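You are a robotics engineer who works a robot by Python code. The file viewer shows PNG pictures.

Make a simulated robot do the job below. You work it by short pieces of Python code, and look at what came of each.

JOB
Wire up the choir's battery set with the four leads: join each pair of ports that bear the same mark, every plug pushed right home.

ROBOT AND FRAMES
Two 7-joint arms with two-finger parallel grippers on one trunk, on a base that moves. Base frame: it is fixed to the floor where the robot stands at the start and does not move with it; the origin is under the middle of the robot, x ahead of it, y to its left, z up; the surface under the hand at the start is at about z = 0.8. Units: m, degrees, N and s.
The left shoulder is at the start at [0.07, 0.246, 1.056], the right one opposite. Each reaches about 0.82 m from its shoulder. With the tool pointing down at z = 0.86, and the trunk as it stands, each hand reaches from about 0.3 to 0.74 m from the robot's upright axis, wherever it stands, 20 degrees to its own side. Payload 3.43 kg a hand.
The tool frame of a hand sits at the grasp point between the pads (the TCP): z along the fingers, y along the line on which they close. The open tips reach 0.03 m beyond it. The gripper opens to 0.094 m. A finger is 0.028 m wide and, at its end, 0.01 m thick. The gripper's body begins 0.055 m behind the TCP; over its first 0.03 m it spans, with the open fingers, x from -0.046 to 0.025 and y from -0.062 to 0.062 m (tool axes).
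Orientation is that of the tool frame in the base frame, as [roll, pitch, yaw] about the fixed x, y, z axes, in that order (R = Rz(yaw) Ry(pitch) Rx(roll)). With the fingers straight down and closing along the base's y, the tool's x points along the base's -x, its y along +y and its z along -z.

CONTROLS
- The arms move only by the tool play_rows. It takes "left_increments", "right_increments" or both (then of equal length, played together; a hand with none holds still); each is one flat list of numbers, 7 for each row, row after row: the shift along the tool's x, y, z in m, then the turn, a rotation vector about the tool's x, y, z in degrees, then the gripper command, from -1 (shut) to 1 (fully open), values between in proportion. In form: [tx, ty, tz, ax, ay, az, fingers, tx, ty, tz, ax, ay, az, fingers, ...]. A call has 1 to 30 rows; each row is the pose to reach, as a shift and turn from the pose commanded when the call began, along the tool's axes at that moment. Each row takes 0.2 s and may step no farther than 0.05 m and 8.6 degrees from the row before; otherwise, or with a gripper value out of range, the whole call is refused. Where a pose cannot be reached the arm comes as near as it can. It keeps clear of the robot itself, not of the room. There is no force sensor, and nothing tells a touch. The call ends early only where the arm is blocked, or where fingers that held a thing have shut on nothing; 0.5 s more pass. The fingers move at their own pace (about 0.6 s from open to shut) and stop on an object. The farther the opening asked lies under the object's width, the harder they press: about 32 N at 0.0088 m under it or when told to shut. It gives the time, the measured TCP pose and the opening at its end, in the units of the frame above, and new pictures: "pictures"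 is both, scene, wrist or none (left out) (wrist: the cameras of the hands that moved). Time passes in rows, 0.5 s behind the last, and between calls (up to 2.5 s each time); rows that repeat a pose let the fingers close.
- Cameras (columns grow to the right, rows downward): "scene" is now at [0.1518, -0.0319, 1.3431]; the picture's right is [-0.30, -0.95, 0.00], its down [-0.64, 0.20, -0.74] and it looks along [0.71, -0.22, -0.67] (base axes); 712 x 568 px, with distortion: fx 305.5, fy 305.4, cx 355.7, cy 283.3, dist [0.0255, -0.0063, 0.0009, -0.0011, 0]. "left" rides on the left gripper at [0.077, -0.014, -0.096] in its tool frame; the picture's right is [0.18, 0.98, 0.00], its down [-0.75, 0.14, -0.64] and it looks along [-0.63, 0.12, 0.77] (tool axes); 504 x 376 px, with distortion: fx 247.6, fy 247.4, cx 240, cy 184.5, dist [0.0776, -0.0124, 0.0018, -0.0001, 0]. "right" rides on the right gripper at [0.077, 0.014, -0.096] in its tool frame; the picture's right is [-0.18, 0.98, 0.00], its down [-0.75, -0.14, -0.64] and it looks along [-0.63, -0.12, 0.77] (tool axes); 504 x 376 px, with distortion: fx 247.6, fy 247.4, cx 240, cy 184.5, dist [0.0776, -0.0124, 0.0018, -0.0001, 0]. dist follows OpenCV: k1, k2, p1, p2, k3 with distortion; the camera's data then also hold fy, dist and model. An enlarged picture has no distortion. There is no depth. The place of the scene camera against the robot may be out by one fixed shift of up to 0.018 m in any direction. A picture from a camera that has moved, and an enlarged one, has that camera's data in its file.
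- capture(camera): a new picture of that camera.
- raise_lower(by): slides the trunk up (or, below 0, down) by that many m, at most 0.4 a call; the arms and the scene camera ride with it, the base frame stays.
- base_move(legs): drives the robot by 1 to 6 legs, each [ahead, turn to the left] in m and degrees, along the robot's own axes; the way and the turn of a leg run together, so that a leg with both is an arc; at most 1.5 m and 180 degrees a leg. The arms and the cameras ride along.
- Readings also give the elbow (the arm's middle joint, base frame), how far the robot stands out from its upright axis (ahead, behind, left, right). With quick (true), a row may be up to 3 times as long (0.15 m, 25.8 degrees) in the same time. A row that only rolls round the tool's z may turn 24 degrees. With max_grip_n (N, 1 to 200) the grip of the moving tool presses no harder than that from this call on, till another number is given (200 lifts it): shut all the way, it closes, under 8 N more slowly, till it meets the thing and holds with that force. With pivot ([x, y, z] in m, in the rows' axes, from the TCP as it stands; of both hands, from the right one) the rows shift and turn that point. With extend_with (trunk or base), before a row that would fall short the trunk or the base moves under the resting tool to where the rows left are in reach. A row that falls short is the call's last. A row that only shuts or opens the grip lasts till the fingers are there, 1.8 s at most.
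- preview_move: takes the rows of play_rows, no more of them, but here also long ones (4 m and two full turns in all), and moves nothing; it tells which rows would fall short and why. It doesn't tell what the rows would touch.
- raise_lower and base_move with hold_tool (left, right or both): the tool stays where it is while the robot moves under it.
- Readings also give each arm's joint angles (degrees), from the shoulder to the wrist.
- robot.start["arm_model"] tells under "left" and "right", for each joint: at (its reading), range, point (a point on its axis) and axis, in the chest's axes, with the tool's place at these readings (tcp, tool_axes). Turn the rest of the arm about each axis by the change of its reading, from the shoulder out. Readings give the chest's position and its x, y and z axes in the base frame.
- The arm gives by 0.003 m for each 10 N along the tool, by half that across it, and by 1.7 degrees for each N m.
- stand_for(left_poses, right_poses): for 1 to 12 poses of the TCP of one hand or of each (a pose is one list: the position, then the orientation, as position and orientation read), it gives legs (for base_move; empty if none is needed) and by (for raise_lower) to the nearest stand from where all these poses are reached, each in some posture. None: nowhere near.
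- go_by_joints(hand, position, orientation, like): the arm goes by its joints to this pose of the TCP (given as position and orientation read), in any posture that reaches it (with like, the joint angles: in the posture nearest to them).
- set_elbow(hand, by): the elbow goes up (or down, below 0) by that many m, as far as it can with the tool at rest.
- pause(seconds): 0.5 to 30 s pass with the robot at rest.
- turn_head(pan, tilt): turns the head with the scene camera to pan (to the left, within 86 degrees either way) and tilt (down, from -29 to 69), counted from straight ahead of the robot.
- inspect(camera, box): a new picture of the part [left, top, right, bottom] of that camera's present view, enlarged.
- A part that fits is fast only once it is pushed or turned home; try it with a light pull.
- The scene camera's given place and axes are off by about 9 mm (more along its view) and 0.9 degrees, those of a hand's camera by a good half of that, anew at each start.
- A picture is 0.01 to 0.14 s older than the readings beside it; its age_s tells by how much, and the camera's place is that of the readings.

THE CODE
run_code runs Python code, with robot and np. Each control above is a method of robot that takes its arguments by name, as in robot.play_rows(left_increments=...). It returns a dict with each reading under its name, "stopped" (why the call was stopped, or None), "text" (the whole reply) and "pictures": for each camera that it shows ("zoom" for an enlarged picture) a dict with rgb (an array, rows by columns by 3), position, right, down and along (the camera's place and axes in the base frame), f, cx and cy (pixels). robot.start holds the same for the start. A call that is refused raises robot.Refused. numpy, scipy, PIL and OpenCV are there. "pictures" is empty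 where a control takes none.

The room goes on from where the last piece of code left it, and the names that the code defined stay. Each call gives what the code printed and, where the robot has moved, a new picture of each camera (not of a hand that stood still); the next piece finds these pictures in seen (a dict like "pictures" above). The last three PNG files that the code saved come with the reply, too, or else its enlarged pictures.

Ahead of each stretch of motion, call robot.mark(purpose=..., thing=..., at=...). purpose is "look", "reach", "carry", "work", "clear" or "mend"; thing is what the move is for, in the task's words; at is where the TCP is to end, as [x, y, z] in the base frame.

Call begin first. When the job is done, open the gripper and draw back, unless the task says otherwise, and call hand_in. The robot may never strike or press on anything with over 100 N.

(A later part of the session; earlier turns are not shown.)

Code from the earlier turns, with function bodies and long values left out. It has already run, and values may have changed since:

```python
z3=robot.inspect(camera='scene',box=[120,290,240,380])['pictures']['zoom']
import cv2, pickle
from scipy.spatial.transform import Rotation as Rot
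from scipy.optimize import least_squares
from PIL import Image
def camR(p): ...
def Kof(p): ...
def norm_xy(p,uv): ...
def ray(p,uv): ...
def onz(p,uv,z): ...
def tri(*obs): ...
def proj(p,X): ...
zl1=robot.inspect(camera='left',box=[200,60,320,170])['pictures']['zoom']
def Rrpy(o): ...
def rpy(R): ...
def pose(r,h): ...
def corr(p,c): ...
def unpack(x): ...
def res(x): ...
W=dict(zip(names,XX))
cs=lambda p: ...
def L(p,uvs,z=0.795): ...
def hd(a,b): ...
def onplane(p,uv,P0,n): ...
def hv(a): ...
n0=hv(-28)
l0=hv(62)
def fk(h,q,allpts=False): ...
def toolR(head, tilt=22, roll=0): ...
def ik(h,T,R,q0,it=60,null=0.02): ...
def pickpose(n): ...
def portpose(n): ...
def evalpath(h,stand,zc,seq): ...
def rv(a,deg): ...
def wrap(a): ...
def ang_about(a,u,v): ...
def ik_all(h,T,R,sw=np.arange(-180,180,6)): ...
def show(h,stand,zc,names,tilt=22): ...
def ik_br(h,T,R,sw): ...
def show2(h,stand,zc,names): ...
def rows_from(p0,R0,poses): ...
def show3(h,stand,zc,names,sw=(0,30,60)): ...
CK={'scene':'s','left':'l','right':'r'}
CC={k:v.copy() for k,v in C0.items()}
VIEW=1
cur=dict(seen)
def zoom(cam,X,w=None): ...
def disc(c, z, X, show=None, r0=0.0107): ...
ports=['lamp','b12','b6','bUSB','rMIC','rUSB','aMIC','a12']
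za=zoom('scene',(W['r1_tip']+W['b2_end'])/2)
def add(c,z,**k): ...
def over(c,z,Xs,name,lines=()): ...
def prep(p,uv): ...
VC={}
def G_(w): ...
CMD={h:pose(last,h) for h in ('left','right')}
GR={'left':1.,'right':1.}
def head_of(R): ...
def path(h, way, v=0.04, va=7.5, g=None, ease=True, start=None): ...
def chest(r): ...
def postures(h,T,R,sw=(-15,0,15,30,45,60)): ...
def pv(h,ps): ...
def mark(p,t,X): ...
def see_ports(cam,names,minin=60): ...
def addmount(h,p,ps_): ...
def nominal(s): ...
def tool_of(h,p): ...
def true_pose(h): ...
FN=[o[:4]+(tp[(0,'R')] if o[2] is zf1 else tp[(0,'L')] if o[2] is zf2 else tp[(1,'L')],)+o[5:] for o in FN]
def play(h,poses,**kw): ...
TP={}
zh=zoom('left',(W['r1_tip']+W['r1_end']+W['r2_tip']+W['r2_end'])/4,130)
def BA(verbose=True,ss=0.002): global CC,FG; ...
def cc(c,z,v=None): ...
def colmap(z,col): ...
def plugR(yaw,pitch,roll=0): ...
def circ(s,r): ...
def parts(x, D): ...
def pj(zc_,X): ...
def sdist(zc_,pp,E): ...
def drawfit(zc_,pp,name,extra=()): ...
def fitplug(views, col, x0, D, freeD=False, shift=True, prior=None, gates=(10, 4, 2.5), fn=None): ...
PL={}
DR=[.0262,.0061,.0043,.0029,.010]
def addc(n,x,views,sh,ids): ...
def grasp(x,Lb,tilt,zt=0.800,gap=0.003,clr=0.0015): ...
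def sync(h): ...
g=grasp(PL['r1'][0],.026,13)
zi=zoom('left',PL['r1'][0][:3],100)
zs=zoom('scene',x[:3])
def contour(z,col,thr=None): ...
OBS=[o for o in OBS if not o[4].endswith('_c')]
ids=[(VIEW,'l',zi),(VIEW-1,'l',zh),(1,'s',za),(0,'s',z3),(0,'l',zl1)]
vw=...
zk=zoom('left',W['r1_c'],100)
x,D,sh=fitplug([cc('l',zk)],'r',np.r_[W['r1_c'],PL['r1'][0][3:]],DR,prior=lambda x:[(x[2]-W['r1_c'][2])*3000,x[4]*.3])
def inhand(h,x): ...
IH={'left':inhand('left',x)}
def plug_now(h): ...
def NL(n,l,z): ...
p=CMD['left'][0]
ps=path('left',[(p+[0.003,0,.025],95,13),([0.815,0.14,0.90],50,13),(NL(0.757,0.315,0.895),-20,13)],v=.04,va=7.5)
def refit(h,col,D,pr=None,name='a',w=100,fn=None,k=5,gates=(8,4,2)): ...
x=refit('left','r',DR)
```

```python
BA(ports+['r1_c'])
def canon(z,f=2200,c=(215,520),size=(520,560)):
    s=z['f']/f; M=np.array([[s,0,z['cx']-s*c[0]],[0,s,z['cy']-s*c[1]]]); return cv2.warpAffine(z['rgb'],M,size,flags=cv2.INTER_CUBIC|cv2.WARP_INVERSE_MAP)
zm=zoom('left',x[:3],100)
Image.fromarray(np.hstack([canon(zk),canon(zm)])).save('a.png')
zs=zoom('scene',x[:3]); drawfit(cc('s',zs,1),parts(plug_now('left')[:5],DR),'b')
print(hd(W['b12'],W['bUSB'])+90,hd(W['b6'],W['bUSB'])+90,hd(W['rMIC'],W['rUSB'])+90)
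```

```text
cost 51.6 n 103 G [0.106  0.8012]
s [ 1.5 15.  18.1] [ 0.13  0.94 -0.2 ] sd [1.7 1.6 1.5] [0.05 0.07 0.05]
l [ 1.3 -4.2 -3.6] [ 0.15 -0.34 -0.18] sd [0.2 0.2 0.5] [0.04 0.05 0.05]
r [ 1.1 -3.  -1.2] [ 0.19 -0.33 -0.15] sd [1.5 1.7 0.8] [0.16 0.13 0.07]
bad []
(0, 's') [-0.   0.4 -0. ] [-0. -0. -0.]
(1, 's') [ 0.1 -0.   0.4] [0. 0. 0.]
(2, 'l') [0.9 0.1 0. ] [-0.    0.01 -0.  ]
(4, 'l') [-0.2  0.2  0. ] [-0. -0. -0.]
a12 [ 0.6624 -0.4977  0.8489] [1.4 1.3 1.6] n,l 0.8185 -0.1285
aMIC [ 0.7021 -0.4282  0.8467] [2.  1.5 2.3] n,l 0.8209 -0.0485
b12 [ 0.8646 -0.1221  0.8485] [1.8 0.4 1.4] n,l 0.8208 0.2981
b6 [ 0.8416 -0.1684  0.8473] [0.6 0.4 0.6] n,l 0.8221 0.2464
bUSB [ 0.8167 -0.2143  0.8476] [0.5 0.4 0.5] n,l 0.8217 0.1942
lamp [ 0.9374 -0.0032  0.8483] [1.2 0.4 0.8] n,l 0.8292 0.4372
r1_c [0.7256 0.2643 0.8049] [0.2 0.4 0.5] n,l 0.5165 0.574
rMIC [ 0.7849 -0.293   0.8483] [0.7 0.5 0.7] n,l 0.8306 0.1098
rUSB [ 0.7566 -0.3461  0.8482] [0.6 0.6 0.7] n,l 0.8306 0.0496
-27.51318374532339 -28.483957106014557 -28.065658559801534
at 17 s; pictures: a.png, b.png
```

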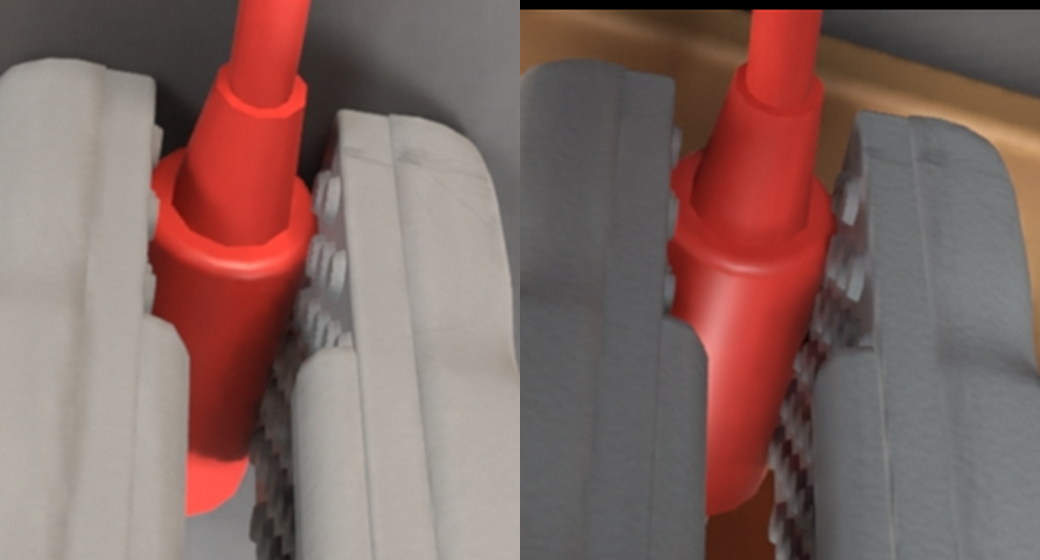

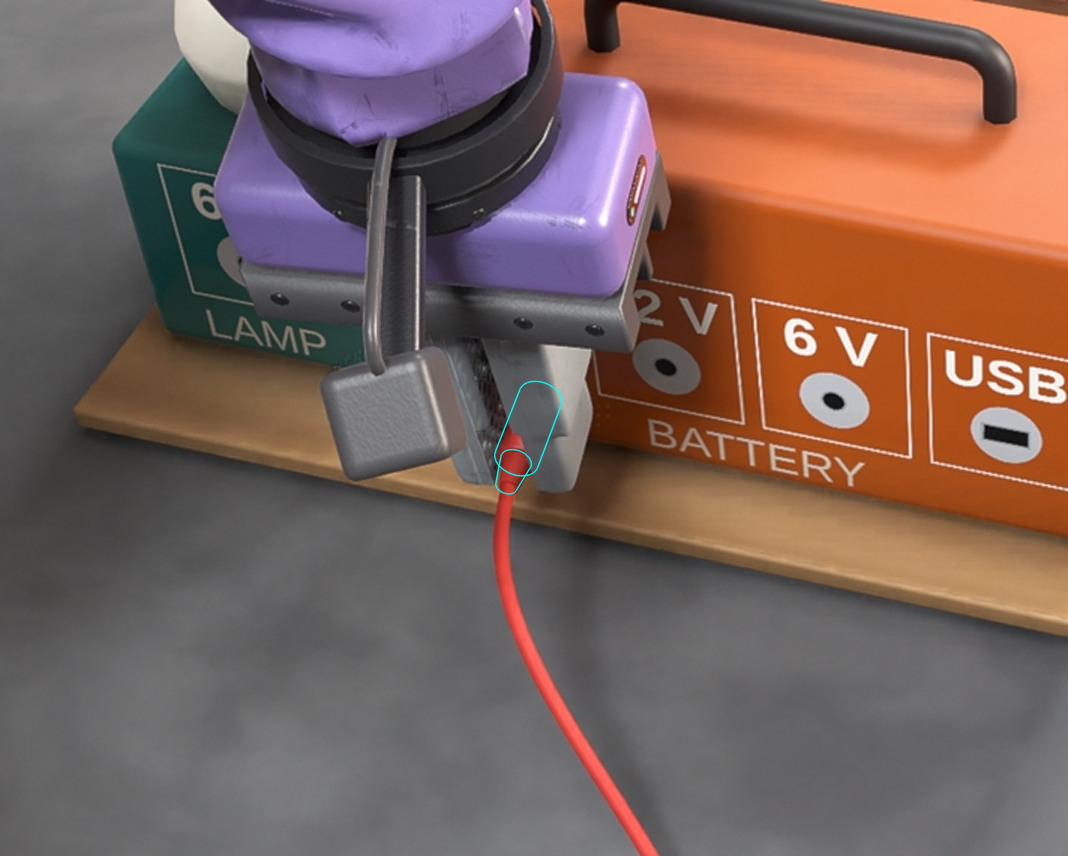

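```python
p1=robot.capture(camera='right')['pictures']['right']; print(cur['right']['position'],p1['position'],cur['right']['along'],p1['along'])
BOX=[['b12','b6','bUSB'],['rMIC','rUSB'],['aMIC','a12']]; YAW=-28.
def BA(verbose=True,ss=0.002,sp=0.0004,sa=0.04):
    global CC,FG,YAW
    nm=sorted({o[4] for o in OBS}); vs=sorted({(o[0],o[1]) for o in OBS}|{(o[0],o[1]) for o in FN if o[0] is not None}); ck='slr'
    al=OBS+FN; pp=[prep(o[2],o[3]) for o in al]
    P=np.array([a[0] for a in pp]);R=np.array([a[1] for a in pp]);xy=np.array([a[2] for a in pp]);f=np.array([a[3] for a in pp])
    w=np.minimum(f,1900)/np.array([(0.4 if o[4] in ports else 0.7 if o[4].endswith('_c') else 2) for o in OBS]+[o[6] for o in FN])
    ci=np.array([ck.index(o[1]) for o in al]); vi=np.array([vs.index((o[0],o[1])) if o[0] is not None else len(vs) for o in al]); ni=np.array([nm.index(o[4]) for o in OBS])
    Xi=np.array([W[n] for n in nm]); nv=len(vs); pi_=[nm.index(n) for n in ports]; pa=np.array([(nm.index(b[0]),nm.index(k)) for b in BOX for k in b[1:]])
    Fp=np.array([o[4][0] for o in FN]);FR=np.array([o[4][1] for o in FN]);Fs=np.array([o[5] for o in FN])
    vsig=np.array([[ss if v[1]=='s' else sp]*3+[np.radians(sa)]*3 for v in vs])
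    def un(x): return x[:18].reshape(3,6),x[18:21],x[21:21+6*nv].reshape(nv,6),x[21+6*nv:].reshape(-1,3)
    def rs(x):
        C,G,V,X=un(x); D=C[ci]+np.vstack([V,np.zeros(6)])[vi]
        Fl=np.c_[Fs[:,0]*(.014+G[0]),Fs[:,1]*(Fs[:,2]+G[1]),np.full(len(Fs),.03)]
        XW=np.vstack([X[ni],Fp+np.einsum('nij,nj->ni',FR,Fl)])
        Xc=Rot.from_rotvec(-D[:,3:]).apply(np.einsum('nji,nj->ni',R,XW-P)-D[:,:3])
        e=(Xc[:,:2]/Xc[:,2:]-xy)*w[:,None]
        return np.r_[e.ravel(),C[0,:3]/.012,C[0,3:]/.012,C[1:,:3].ravel()/.004,C[1:,3:].ravel()/.007,G/[.0005,.0007,.1],(V/vsig).ravel(),(X-Xi).ravel()/.05,
           (X[pi_,2]-X[pi_,2].mean())/.00005,(X[pa[:,0]]-X[pa[:,1]])@hv(-28+np.degrees(G[2]))/.00005]
    s=least_squares(rs,np.r_[np.concatenate([CC[k] for k in ck]),0,0,0,np.concatenate([VC.get(v,np.zeros(6)) for v in vs]),Xi.ravel()],x_scale=1e-3,max_nfev=8)
    s=least_squares(rs,s.x,x_scale=1e-3,loss='soft_l1',f_scale=2,max_nfev=15)
    C,FG,V,X=un(s.x); CC={k:C[i].copy() for i,k in enumerate(ck)}; YAW=-28+np.degrees(FG[2])
    sd=np.sqrt(np.diag(np.linalg.inv(s.jac.T@s.jac))); sC,_,_,sX=un(sd)
    for n,x_ in zip(nm,X): W[n]=x_.copy()
    for v,x_ in zip(vs,V): VC[v]=x_.copy()
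    print('cost',round(s.cost,1),'n',len(al),'G',FG[:2]*1000,'yaw',round(YAW,2))
    for i,k in enumerate(ck): print(k,(C[i,:3]*1000).round(1),np.degrees(C[i,3:]).round(2),'sd',(sC[i,:3]*1000).round(1),np.degrees(sC[i,3:]).round(2))
    e=np.abs(s.fun[:2*len(al)]).reshape(-1,2).max(1)
    print('bad',[(o[0],o[1],o[4] if isinstance(o[4],str) else o[5],round(float(a),1)) for o,a in zip(al,e) if a>2.5])
    for v in vs[-4:]: print(v,(VC[v][:3]*1000).round(1),np.degrees(VC[v][3:]).round(2))
    for n,x_,s_ in zip(nm,X,sX):
        if verbose is True or n in verbose: print(n,x_,(s_*1000).round(1),'n,l',round(x_@n0,4),round(x_@l0,4))
BA(ports+['r1_c'])
# plug in hand from the picture at the grasp, resting on the table
zc_=cc('l',zk,4); x,_,_=fitplug([zc_],'r',np.r_[0.7262,0.2655,0.8052,96.3,0],DR,prior=lambda x:[(x[2]-W['r1_c'][2])*10000,x[4]*3],gates=(8,4,2))
def inhand_from(h,z,v,x):
    a_,b_=cc(CK[h],z,v),cc(CK[h],z); M=camR(b_)@camR(a_).T; X=b_['position']+M@(x[:3]-a_['position']); p,R=tool_of(h,z)
    return R.T@(X-p),R.T@M@plugR(*x[3:])
IH['left']=inhand_from('left',zk,4,x); print(IH['left'])
```

```text
[ 0.1968 -0.38    1.3197] [ 0.1966 -0.3799  1.3194] [ 0.4267 -0.4819 -0.7653] [ 0.4268 -0.4819 -0.7652]
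cost 28.7 n 103 G [0.074  0.6928] yaw -28.05
s [ 2.  14.6 19.3] [ 0.11  0.86 -0.23] sd [1.7 1.6 1.6] [0.08 0.08 0.06]
l [ 1.2 -4.2 -3.2] [ 0.15 -0.3  -0.21] sd [0.3 0.3 0.7] [0.09 0.08 0.06]
r [ 1.4 -2.2 -0.2] [ 0.23 -0.3  -0.19] sd [1.5 1.6 0.9] [0.16 0.13 0.09]
bad []
(2, 'l') [1.1 0.  0.2] [-0.    0.06 -0.  ]
(3, 'l') [ 0.2 -0.2 -0.2] [0.01 0.01 0.  ]
(4, 'l') [-0.4  0.3  0. ] [-0.01 -0.01 -0.  ]
(6, 'l') [-0.1 -0.2 -0.2] [ 0.   -0.01  0.02]
a12 [ 0.6638 -0.4976  0.8478] [0.8 0.8 0.7] n,l 0.8197 -0.1278
aMIC [ 0.7015 -0.4268  0.8478] [0.8 0.7 0.7] n,l 0.8198 -0.0475
b12 [ 0.8655 -0.1216  0.8478] [0.8 0.4 0.7] n,l 0.8213 0.2989
b6 [ 0.841  -0.1676  0.8478] [0.7 0.4 0.7] n,l 0.8212 0.2468
bUSB [ 0.8165 -0.2136  0.8478] [0.7 0.4 0.7] n,l 0.8212 0.1947
lamp [ 0.9379 -0.0029  0.8478] [0.9 0.5 0.7] n,l 0.8295 0.4378
r1_c [0.7256 0.2644 0.8049] [0.3 0.5 0.6] n,l 0.5166 0.5741
rMIC [ 0.7856 -0.2926  0.8478] [0.7 0.5 0.7] n,l 0.831 0.1105
rUSB [ 0.7574 -0.3456  0.8478] [0.7 0.6 0.7] n,l 0.831 0.0504
fit [ 0.7264  0.2664  0.8049 96.5103 -0.0183] rms 0.87 [264] [] 
(array([-0.0052, -0.    ,  0.0295]), array([[-0.9735, -0.0053, -0.2287],
       [-0.004 ,  1.    , -0.0063],
       [ 0.2287, -0.0052, -0.9735]]))
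at 17 s; pictures: none, as the robot has not moved
```

```python
def lin(h,T,R,n,g=None):
    p0,R0=CMD[h]; w=Rot.from_matrix(R@R0.T).as_rotvec()
    return [(p0+(T-p0)*s,Rot.from_rotvec(w*s).as_matrix()@R0,GR[h] if g is None else g) for s in np.linspace(0,1,n+1)[1:]]
def tilt_of(h): ax=IH[h][1][:,0]; return np.degrees(np.arctan2(ax[2],-ax[0]))
def before(h,port,d):
    t=tilt_of(h); return W[port]-hv(YAW)*d-toolR(YAW,t)@IH[h][0],YAW,t
def offs(h,port,half,pin):
    x=plug_now(h); p=robot.capture(camera=h)['pictures'][h]; a_,b_=cc(CK[h],p,VIEW),cc(CK[h],p); M=camR(a_)@camR(b_).T
    X=a_['position']+M@(x[:3]-b_['position']); ax=plugR(*x[3:])[:,0]; e=X+ax*(half+pin)-W[port]; s=X+ax*half-W[port]
    o=np.array([e@n0,e@l0,e[2]]); print('tip-port n,l,z mm',(o*1000).round(2),'shoulder',(np.array([s@n0,s@l0,s[2]])*1000).round(2),'ypr',(x[3:]-[YAW,0,0]).round(2)); return o
CMD['left']=(CMD['left'][0]+NL(.0002,.0005,-.0018),CMD['left'][1])
g=before('left','b6',.013+.009+.005)
r=play('left',path('left',[(g[0]-n0*.012+l0*.004,*g[1:]),g],v=.02))
zz=see_ports('left',['b12','bUSB','rMIC','lamp']); BA(['b6']); o=offs('left','b6',.013,.009)
x=refit('left','r',DR,w=130)
zs=zoom('scene',W['b6']); drawfit(cc('s',zs,1),parts(plug_now('left')[:5],DR),'b',[W['b6']])
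```

```text
t 19.1 stop None pos [ 0.8072 -0.1485  0.8747] err mm [ 0.5  0.8 -0.6] deg [0.02 0.24 0.33] w 0.0105 q [119.9, 34.7, 25.9, 79.5, -45.7, -51.3, 47.1] chest 1.1364
  true [ 0.8072 -0.1468  0.8738] err n,l,z mm [-0.72  2.44 -1.46] deg [0.1  0.25 0.23]
b12 (np.float64(10.69), 68, np.float64(1.9), np.float64(-0.6)) True
bUSB (np.float64(10.71), 90, np.float64(1.0), np.float64(-0.6)) True
rMIC (np.float64(10.7), 71, np.float64(0.3), np.float64(-0.5)) True
lamp (np.float64(10.76), 90, np.float64(2.9), np.float64(-0.6)) True
cost 33.4 n 107 G [0.0447 0.6212] yaw -28.01
s [ 2.5 14.4 19.9] [ 0.09  0.78 -0.25] sd [1.7 1.6 1.6] [0.07 0.08 0.06]
l [ 0.9 -4.2 -3. ] [ 0.17 -0.22 -0.21] sd [0.2 0.3 0.7] [0.08 0.07 0.05]
r [ 1.5 -1.9  0.4] [ 0.25 -0.25 -0.23] sd [1.5 1.6 0.9] [0.16 0.13 0.09]
bad []
(3, 'l') [ 0.2 -0.2 -0.1] [0. 0. 0.]
(4, 'l') [-0.4  0.4  0. ] [-0.01 -0.01 -0.  ]
(6, 'l') [ 0.4 -0.4 -0.4] [0.01 0.01 0.02]
(7, 'l') [-0.9  0.1  0.6] [-0.   -0.02  0.  ]
b6 [ 0.8409 -0.167   0.8477] [0.7 0.4 0.7] n,l 0.8208 0.2473
tip-port n,l,z mm [-4.79  1.16 -1.77] shoulder [-13.79   1.16  -1.73] ypr [-0.04 -0.26  0.33]
fit [  0.8175  -0.1528   0.8463 -28.5723   0.3328] rms 0.87 [285] [] 
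shift mm [-0.1 -0.5  0. ] [-0.5  0.6] in tool [-0.0053 -0.0004  0.0295]
at 19 s; pictures: scene, left, a.png, b.png
```

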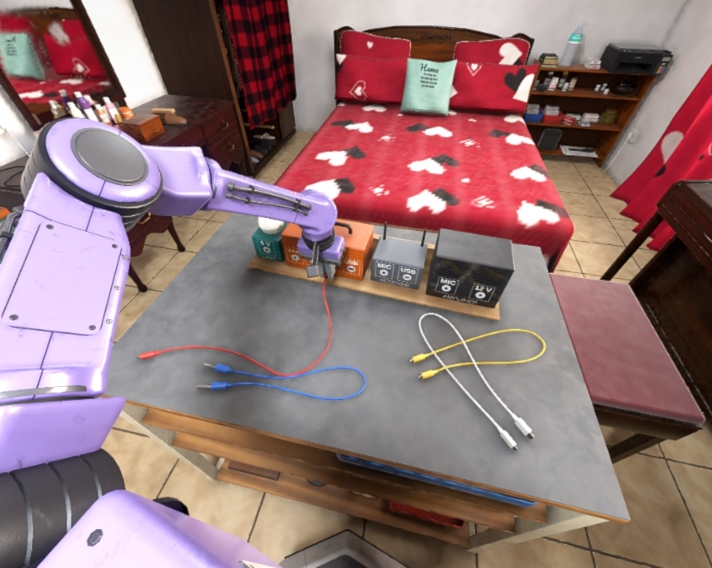

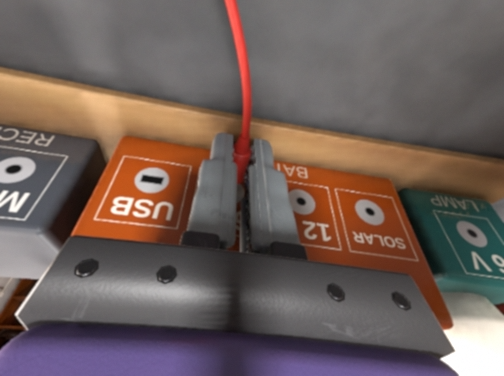

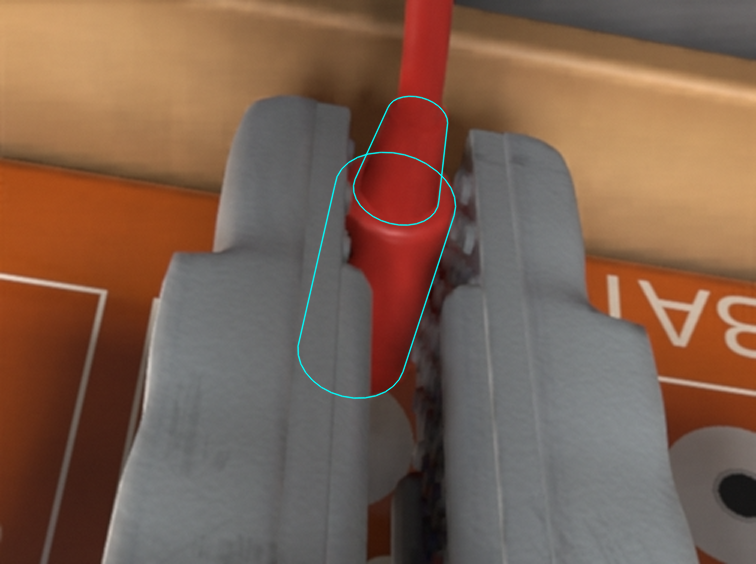

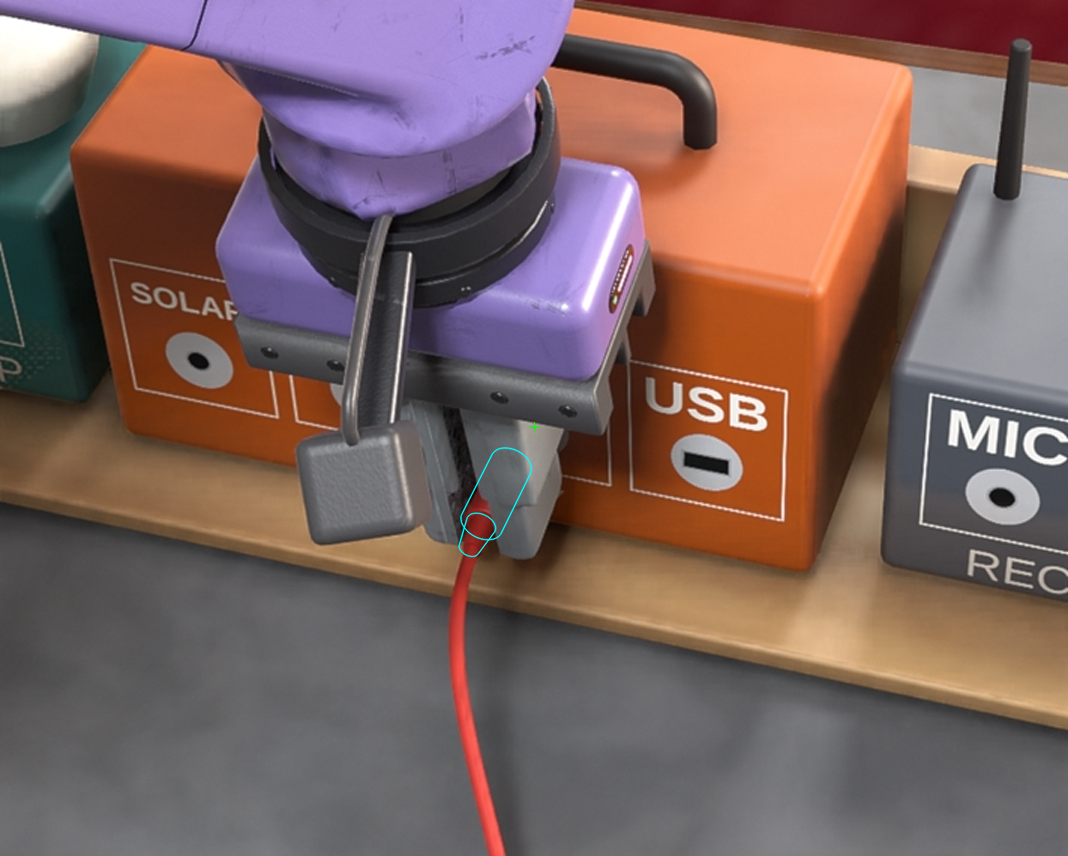

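```python
def steps(h,ds,g=None):
    p,R=CMD[h]; return [(p+NL(*d)/1000,R,GR[h] if g is None else g) for d in np.array(ds,float)]
mark('work','push red plug home in battery 6 V port',CMD['left'][0]+n0*.015)
r=play('left',steps('left',[(1,-.8,1.7),(3,-.8,1.7),(6,-.8,1.7),(9,-.8,1.7),(12,-.8,1.7),(14.5,-.8,1.7)]))
def local(h,names):
    # place of this view from the ports that it sees (no change of the calibration)
    c=CK[h]; n_=len(OBS); see_ports(h,names); O=OBS[n_:]; del OBS[n_:]
    s=least_squares(lambda v:np.r_[np.concatenate([(pj(corr(o[2],CC[c]+v),W[o[4]][None])[0]-o[3])/1.0 for o in O]+[[]]),v[:3]/.0007,v[3:]/.001],np.zeros(6),x_scale=1e-3)
    VC[(VIEW,c)]=s.x; print('local',(s.x[:3]*1000).round(2),np.degrees(s.x[3:]).round(2),s.fun[:-6].round(1))
local('left',['b12','bUSB','lamp']); o=offs('left','b6',.013,.009)
zm2=zoom('left',plug_now('left')[:3],110); Image.fromarray(np.hstack([canon(zm),canon(zm2)])).save('a.png')
```

```text
t 20.6 stop None pos [ 0.8157 -0.1546  0.8749] err mm [-3.5  2.3 -2.1] deg [0.46 0.46 0.1 ] w 0.0105 q [117.2, 34.0, 28.4, 75.2, -44.1, -54.1, 45.9] chest 1.1349
  true [ 0.8155 -0.1552  0.8744] err n,l,z mm [-4.   -0.29 -2.63] deg [0.4  0.55 0.18]
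b12 (np.float64(10.57), 90, np.float64(-1.7), np.float64(-0.9)) True
bUSB (np.float64(10.57), 90, np.float64(-1.3), np.float64(-0.5)) True
lamp (np.float64(10.68), 90, np.float64(-1.6), np.float64(-1.5)) True
local [ 1.38  0.76 -0.75] [-0.03  0.03  0.12] [ 0.4  0.   0.  -0.8 -0.2  1.1]
tip-port n,l,z mm [ 5.2  -0.04 -0.22] shoulder [-3.8  -0.03 -0.11] ypr [-0.09 -0.68  0.45]
at 21 s; pictures: scene, left, a.png
```

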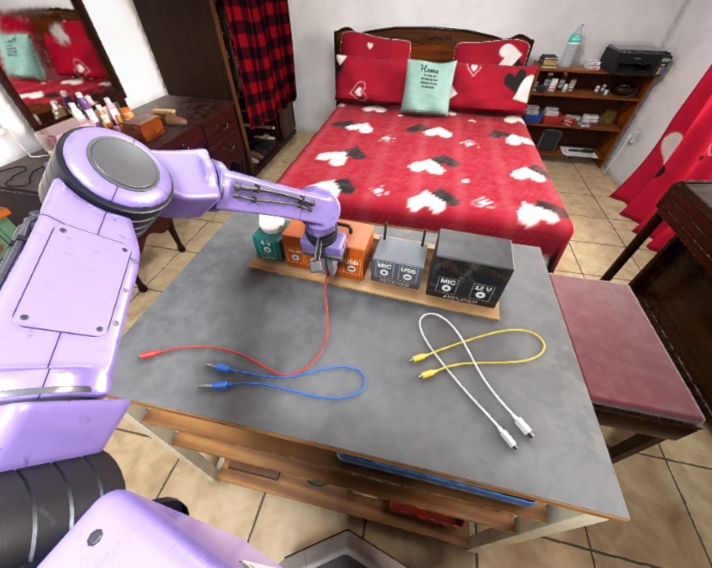

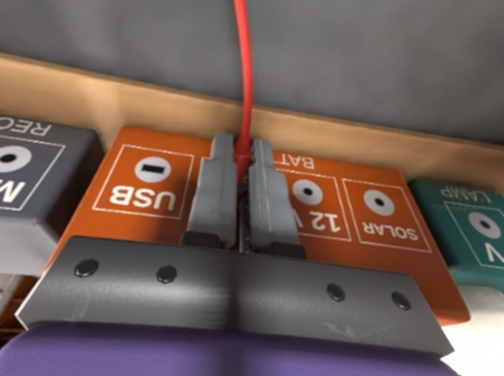

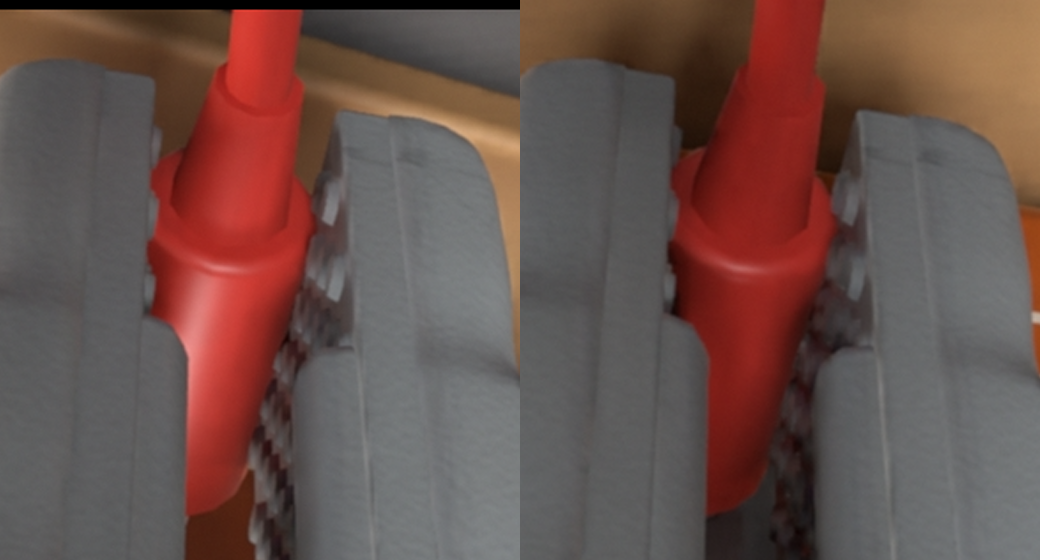

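```python
r=play('left',steps('left',[(2,0,0),(3.7,0,0),(5,0,0)]))
local('left',['b12','bUSB','lamp']); o=offs('left','b6',.013,.009)
zm2=zoom('left',plug_now('left')[:3],110); Image.fromarray(np.hstack([canon(zm),canon(zm2)])).save('a.png')
```

```text
t 21.5 stop None pos [ 0.8205 -0.1564  0.8765] err mm [-3.1  2.8 -0.5] deg [0.55 0.41 0.12] w 0.0105 q [116.2, 33.6, 29.0, 73.4, -43.2, -54.8, 45.0] chest 1.1348
  true [ 0.8202 -0.1573  0.8757] err n,l,z mm [-3.86  0.07 -1.32] deg [0.61 0.48 0.01]
b12 (np.float64(10.52), 90, np.float64(-1.6), np.float64(1.1)) True
bUSB (np.float64(10.54), 90, np.float64(-0.9), np.float64(1.0)) True
lamp (np.float64(10.59), 82, np.float64(-2.6), np.float64(1.1)) True
local [ 1.2  -0.57 -0.36] [ 0.01  0.02 -0.02] [ 0.4 -0.1 -0.1  0.1 -0.  -0.2]
tip-port n,l,z mm [ 9.8  -0.05 -0.29] shoulder [ 0.8  -0.01 -0.18] ypr [-0.26 -0.71  0.67]
at 22 s; pictures: scene, left, a.png
```

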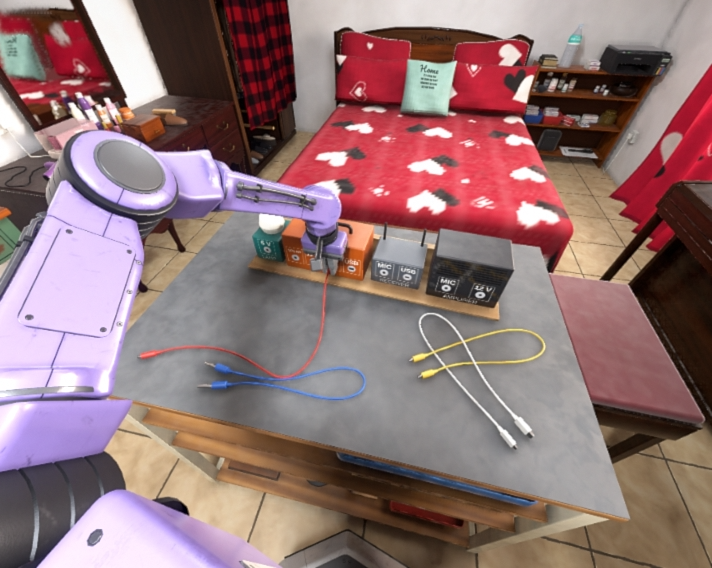

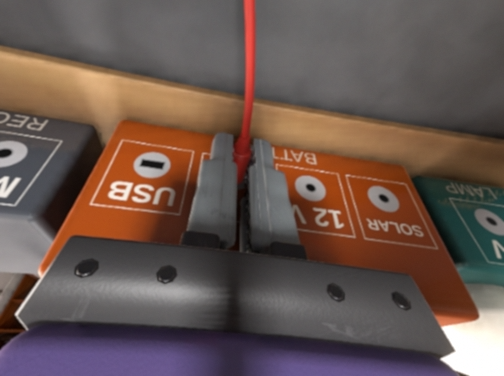

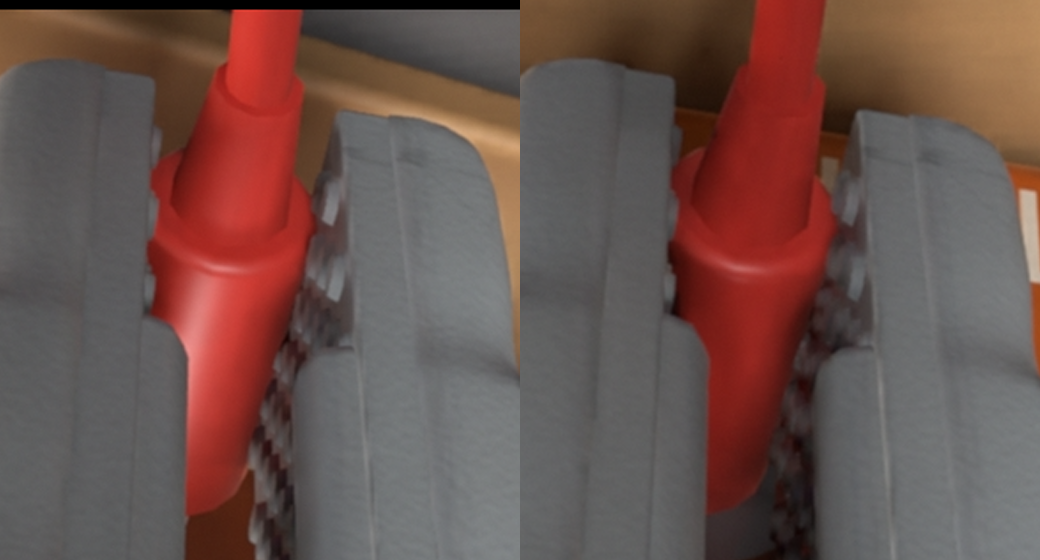

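```python
r=play('left',steps('left',[(1.2,0,0),(2.2,0,0)]))
local('left',['b12','bUSB','lamp']); o=offs('left','b6',.013,.009)
zm2=zoom('left',plug_now('left')[:3],110); Image.fromarray(np.hstack([canon(zm),canon(zm2)])).save('a.png')
```

```text
t 22.2 stop None pos [ 0.8208 -0.1567  0.8766] err mm [-4.7  3.5 -0.4] deg [ 0.56  0.63 -0.  ] w 0.0105 q [115.9, 33.5, 29.2, 72.8, -42.7, -55.2, 44.6] chest 1.1349
  true [ 0.82   -0.1561  0.8767] err n,l,z mm [-6.85  1.07 -0.29] deg [ 0.59  0.71 -0.01]
b12 (np.float64(10.63), 90, np.float64(-0.2), np.float64(1.0)) True
bUSB (np.float64(10.6), 90, np.float64(-0.2), np.float64(1.4)) True
lamp (np.float64(10.73), 76, np.float64(0.7), np.float64(0.5)) True
local [ 0.31 -0.84  0.85] [ 0.01 -0.04  0.11] [ 0.7 -0.1 -0.  -0.9 -0.7  0.9]
tip-port n,l,z mm [ 9.89 -0.04 -0.27] shoulder [ 0.89  0.01 -0.13] ypr [-0.28 -0.91  0.54]
at 22 s; pictures: scene, a.png
```

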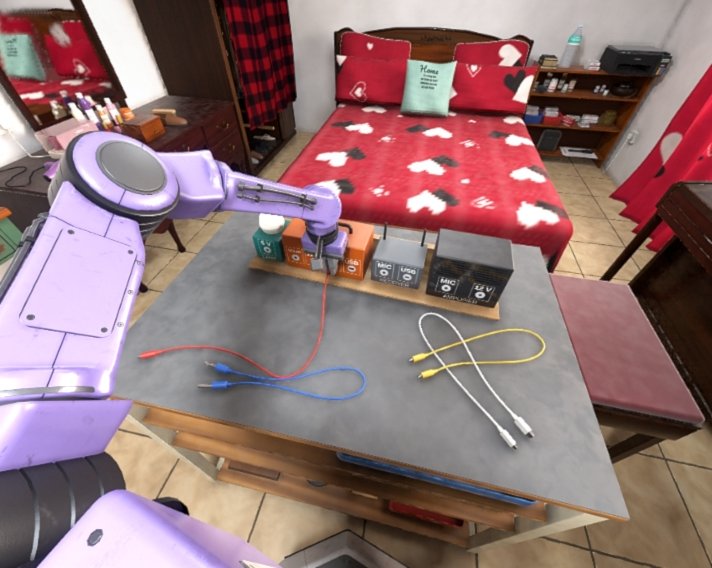

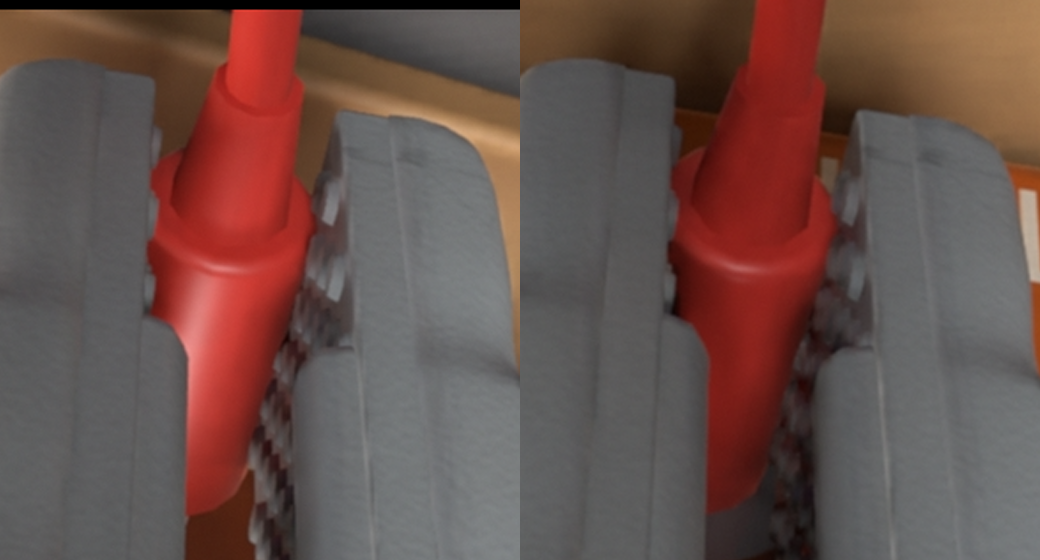

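```python
mark('work','light pull on the red plug',CMD['left'][0]-n0*.0065)
r=play('left',steps('left',[(-3.5,0,0),(-6.5,0,0)]))
local('left',['b12','bUSB','lamp']); o=offs('left','b6',.013,.009)
```

```text
t 22.9 stop None pos [ 0.8205 -0.1566  0.8763] err mm [ 0.7  0.6 -0.7] deg [0.36 0.06 0.22] w 0.0105 q [117.0, 33.8, 28.4, 74.5, -43.9, -53.8, 45.5] chest 1.1365
  true [ 0.8201 -0.1566  0.8759] err n,l,z mm [ 0.05  0.68 -1.14] deg [0.33 0.15 0.19]
b12 (np.float64(10.57), 90, np.float64(-0.8), np.float64(1.1)) True
bUSB (np.float64(10.54), 90, np.float64(-0.2), np.float64(1.4)) True
lamp (np.float64(10.69), 80, np.float64(-0.4), np.float64(0.6)) True
local [ 0.66 -0.79  0.21] [ 0.01 -0.05  0.1 ] [ 1.2  0.1 -0.3 -0.9 -0.8  0.7]
tip-port n,l,z mm [10.06 -0.03 -0.37] shoulder [ 1.06 -0.01 -0.32] ypr [-0.08 -0.29  0.58]
at 23 s; pictures: scene, 186_zoom.png, 188_zoom.png, 190_zoom.png
```

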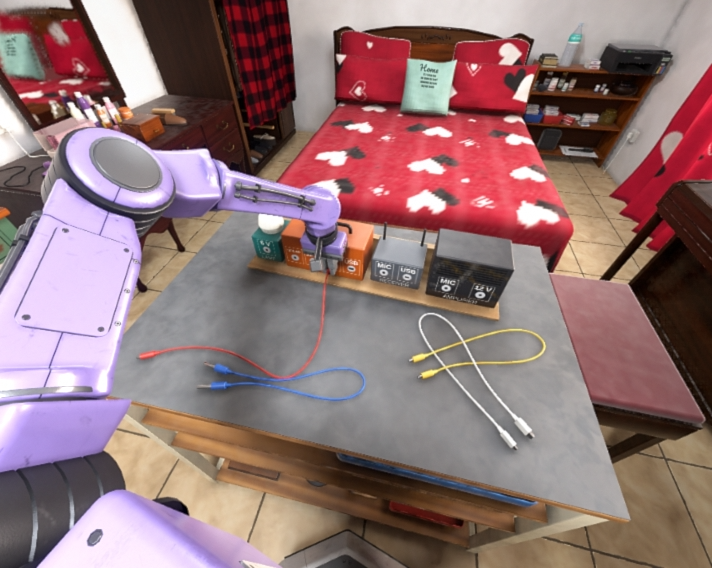

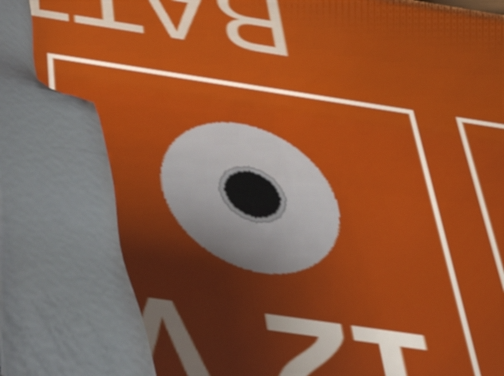

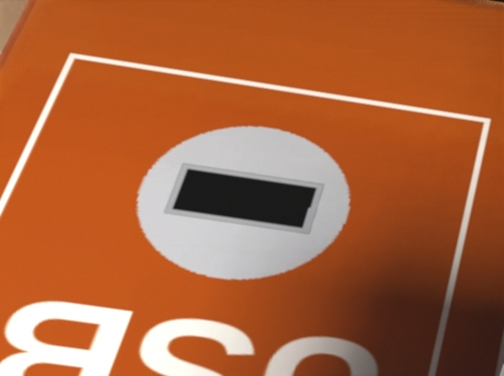

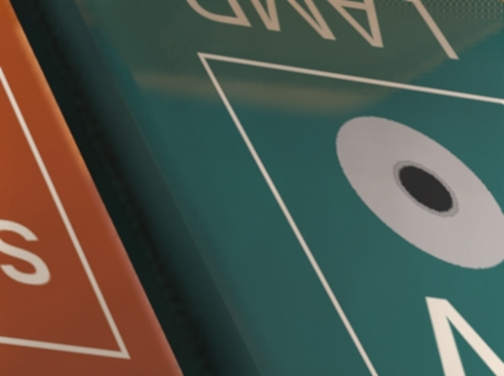

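```python
mark('clear','red plug in battery 6 V port',CMD['left'][0]+[0,0,.05])
r=play('left',steps('left',[(.3,0,0)],g=G_(.04)))
zz=see_ports('left',['b12','bUSB','lamp']); BA(['b6','lamp','r1_c'],sp=.0007,sa=.06)
x0=np.r_[W['b6']-n0*.013,YAW,0]; zq=zoom('left',x0[:3],110)
x,_,_=fitplug([cc('l',zq,VIEW)],'r',x0,DR,prior=lambda x:[(x[2]-x0[2])*3000,x[4]*.3],gates=(8,4,2)); print((x[:3]-x0[:3])@n0)
drawfit(cc('l',zq,VIEW),parts(x0,DR),'a')
zs=zoom('scene',W['r2_c']); x2,_,_=fitplug([cc('s',zs,1)],'r',np.r_[W['r2_c'],96,0],DR,prior=lambda x:[(x[2]-W['r2_c'][2])*10000,x[4]*3],gates=(12,5,2)); print(W['r2_c'])
drawfit(cc('s',zs,1),parts(x2,DR),'b')
```

```text
t 23.5 stop None pos [ 0.8204 -0.1572  0.8764] err mm [ 0.4  0.1 -0.6] deg [0.36 0.06 0.22] w 0.0406 q [116.9, 33.7, 28.4, 74.2, -43.8, -53.9, 45.3] chest 1.1355
  true [ 0.8211 -0.156   0.8753] err n,l,z mm [ 0.27  1.66 -1.75] deg [0.34 0.21 0.19]
b12 (np.float64(10.65), 40, np.float64(0.3), np.float64(0.0)) False
bUSB (np.float64(10.61), 72, np.float64(0.2), np.float64(0.4)) True
lamp (np.float64(10.76), 73, np.float64(1.5), np.float64(-0.4)) True
cost 28.1 n 109 G [0.0422 0.6168] yaw -27.98
s [ 2.7 14.3 20.1] [ 0.08  0.75 -0.27] sd [1.7 1.6 1.6] [0.09 0.09 0.08]
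l [ 0.9 -4.2 -3. ] [ 0.18 -0.2  -0.21] sd [0.2 0.3 0.8] [0.11 0.08 0.06]
r [ 1.5 -1.7  0.6] [ 0.26 -0.24 -0.25] sd [1.6 1.7 1.1] [0.16 0.14 0.1 ]
bad []
(4, 'l') [-0.5  0.5  0. ] [-0.01 -0.01 -0.  ]
(6, 'l') [ 0.6 -0.4 -0.6] [0.01 0.   0.  ]
(7, 'l') [-0.8  0.1  0.4] [ 0.    0.   -0.02]
(12, 'l') [-0.1 -0.3  0.4] [-0.   -0.02  0.11]
b6 [ 0.8407 -0.1667  0.8478] [0.8 0.4 0.8] n,l 0.8206 0.2475
lamp [ 0.9374 -0.0021  0.8478] [1.  0.5 0.8] n,l 0.8287 0.4383
r1_c [0.7256 0.265  0.8046] [0.5 0.6 0.7] n,l 0.5162 0.5746
fit [  0.8299  -0.161    0.8477 -27.703   -2.2131] rms 0.71 [368] [] 
0.0008111247493146552
fit [ 0.6863  0.2565  0.8047 94.1905 -0.0114] rms 0.62 [341] [] 
[0.6857 0.2602 0.8047]
at 24 s; pictures: scene, left, a.png, b.png
```

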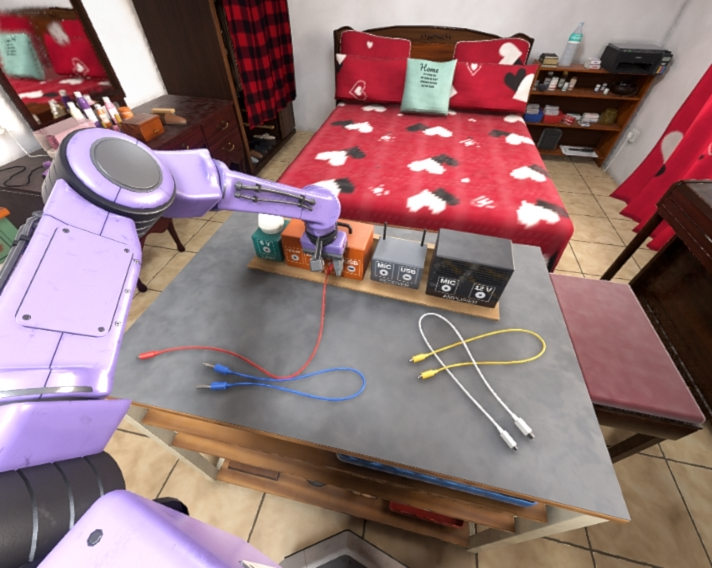

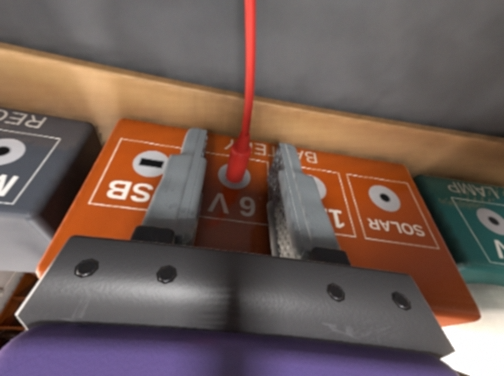

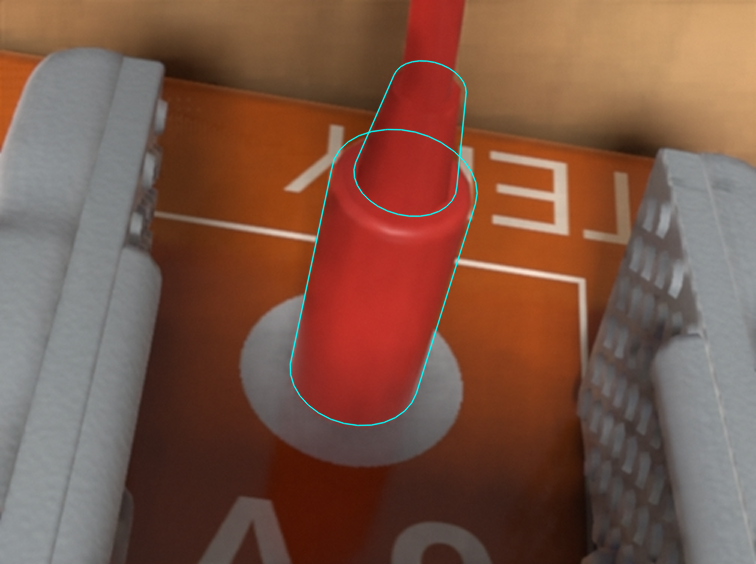

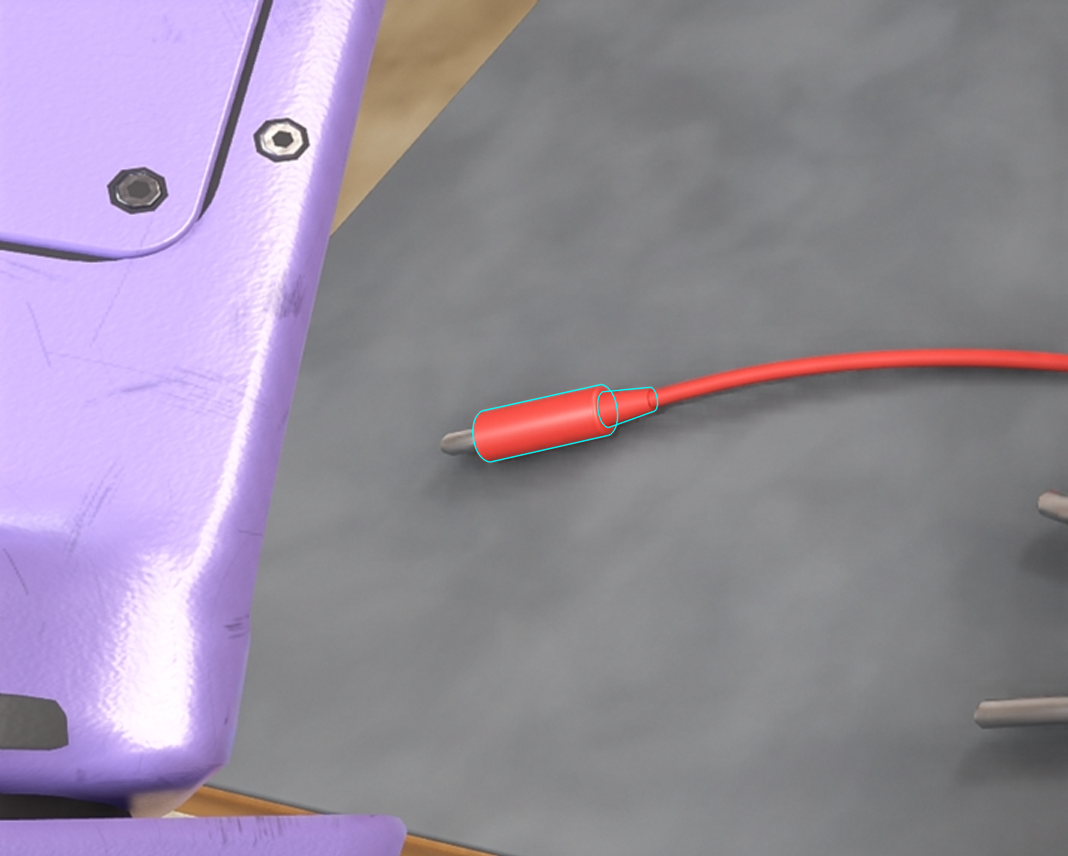

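```python
ZT=0.7988
CMD['left']=(CMD['left'][0]+NL(0,.0007,-.0007),CMD['left'][1])
g=grasp(x2,.026,13,zt=ZT,gap=.003,clr=.0012); p=CMD['left'][0]
mark('reach','red lead, second plug',g[0])
ps=path('left',[(p+NL(-.008,0,.035),-28,13),([0.775,0.02,0.93],15,13),(g[0]+[0,0,.04],g[1]-3,13),g],v=.04,va=7.8)
ps=ps[:-1]+[((ps[-2][0]*.25+ps[-1][0]*.75),ps[-1][1],ps[-1][2]),ps[-1]]
r=play('left',ps)
def look_plug(h,col,x0,D,zc,name='a',w=100,fn=None):
    z=zoom(h,x0[:3],w); zc_=cc(CK[h],z)
    x,_,_=fitplug([zc_],col,x0,D,prior=lambda x:[(x[2]-zc)*10000,x[4]*3],gates=(25,10,4,2),fn=fn)
    drawfit(zc_,(fn or parts)(x,D),name); ih=inhand(h,x); print('in tool',ih[0],'yaw diff',round(float(wrap(x[3]-head_of(TP[h][1])[0])),1)); return x,z
x,zi2=look_plug('left','r',x2,DR,ZT+.006)
zs=zoom('scene',W['b6']); drawfit(cc('s',zs,1),[],'b')
```

```text
t 28.1 stop None pos [0.6872 0.2466 0.8342] err mm [0.2 0.4 1.8] deg [0.09 0.1  0.33] w 0.0406 q [146.4, 33.4, -41.7, 111.4, -22.7, -27.3, 115.5] chest 1.1357
  true [0.6871 0.2473 0.8334] err n,l,z mm [-0.42  1.06  1.04] deg [0.04 0.09 0.44]
fit [ 0.686   0.2565  0.8043 94.3196 -0.2838] rms 1.23 [758] [] 
in tool [-0.0025  0.0003  0.0304] yaw diff -0.3
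at 28 s; pictures: scene, left, a.png, b.png
```

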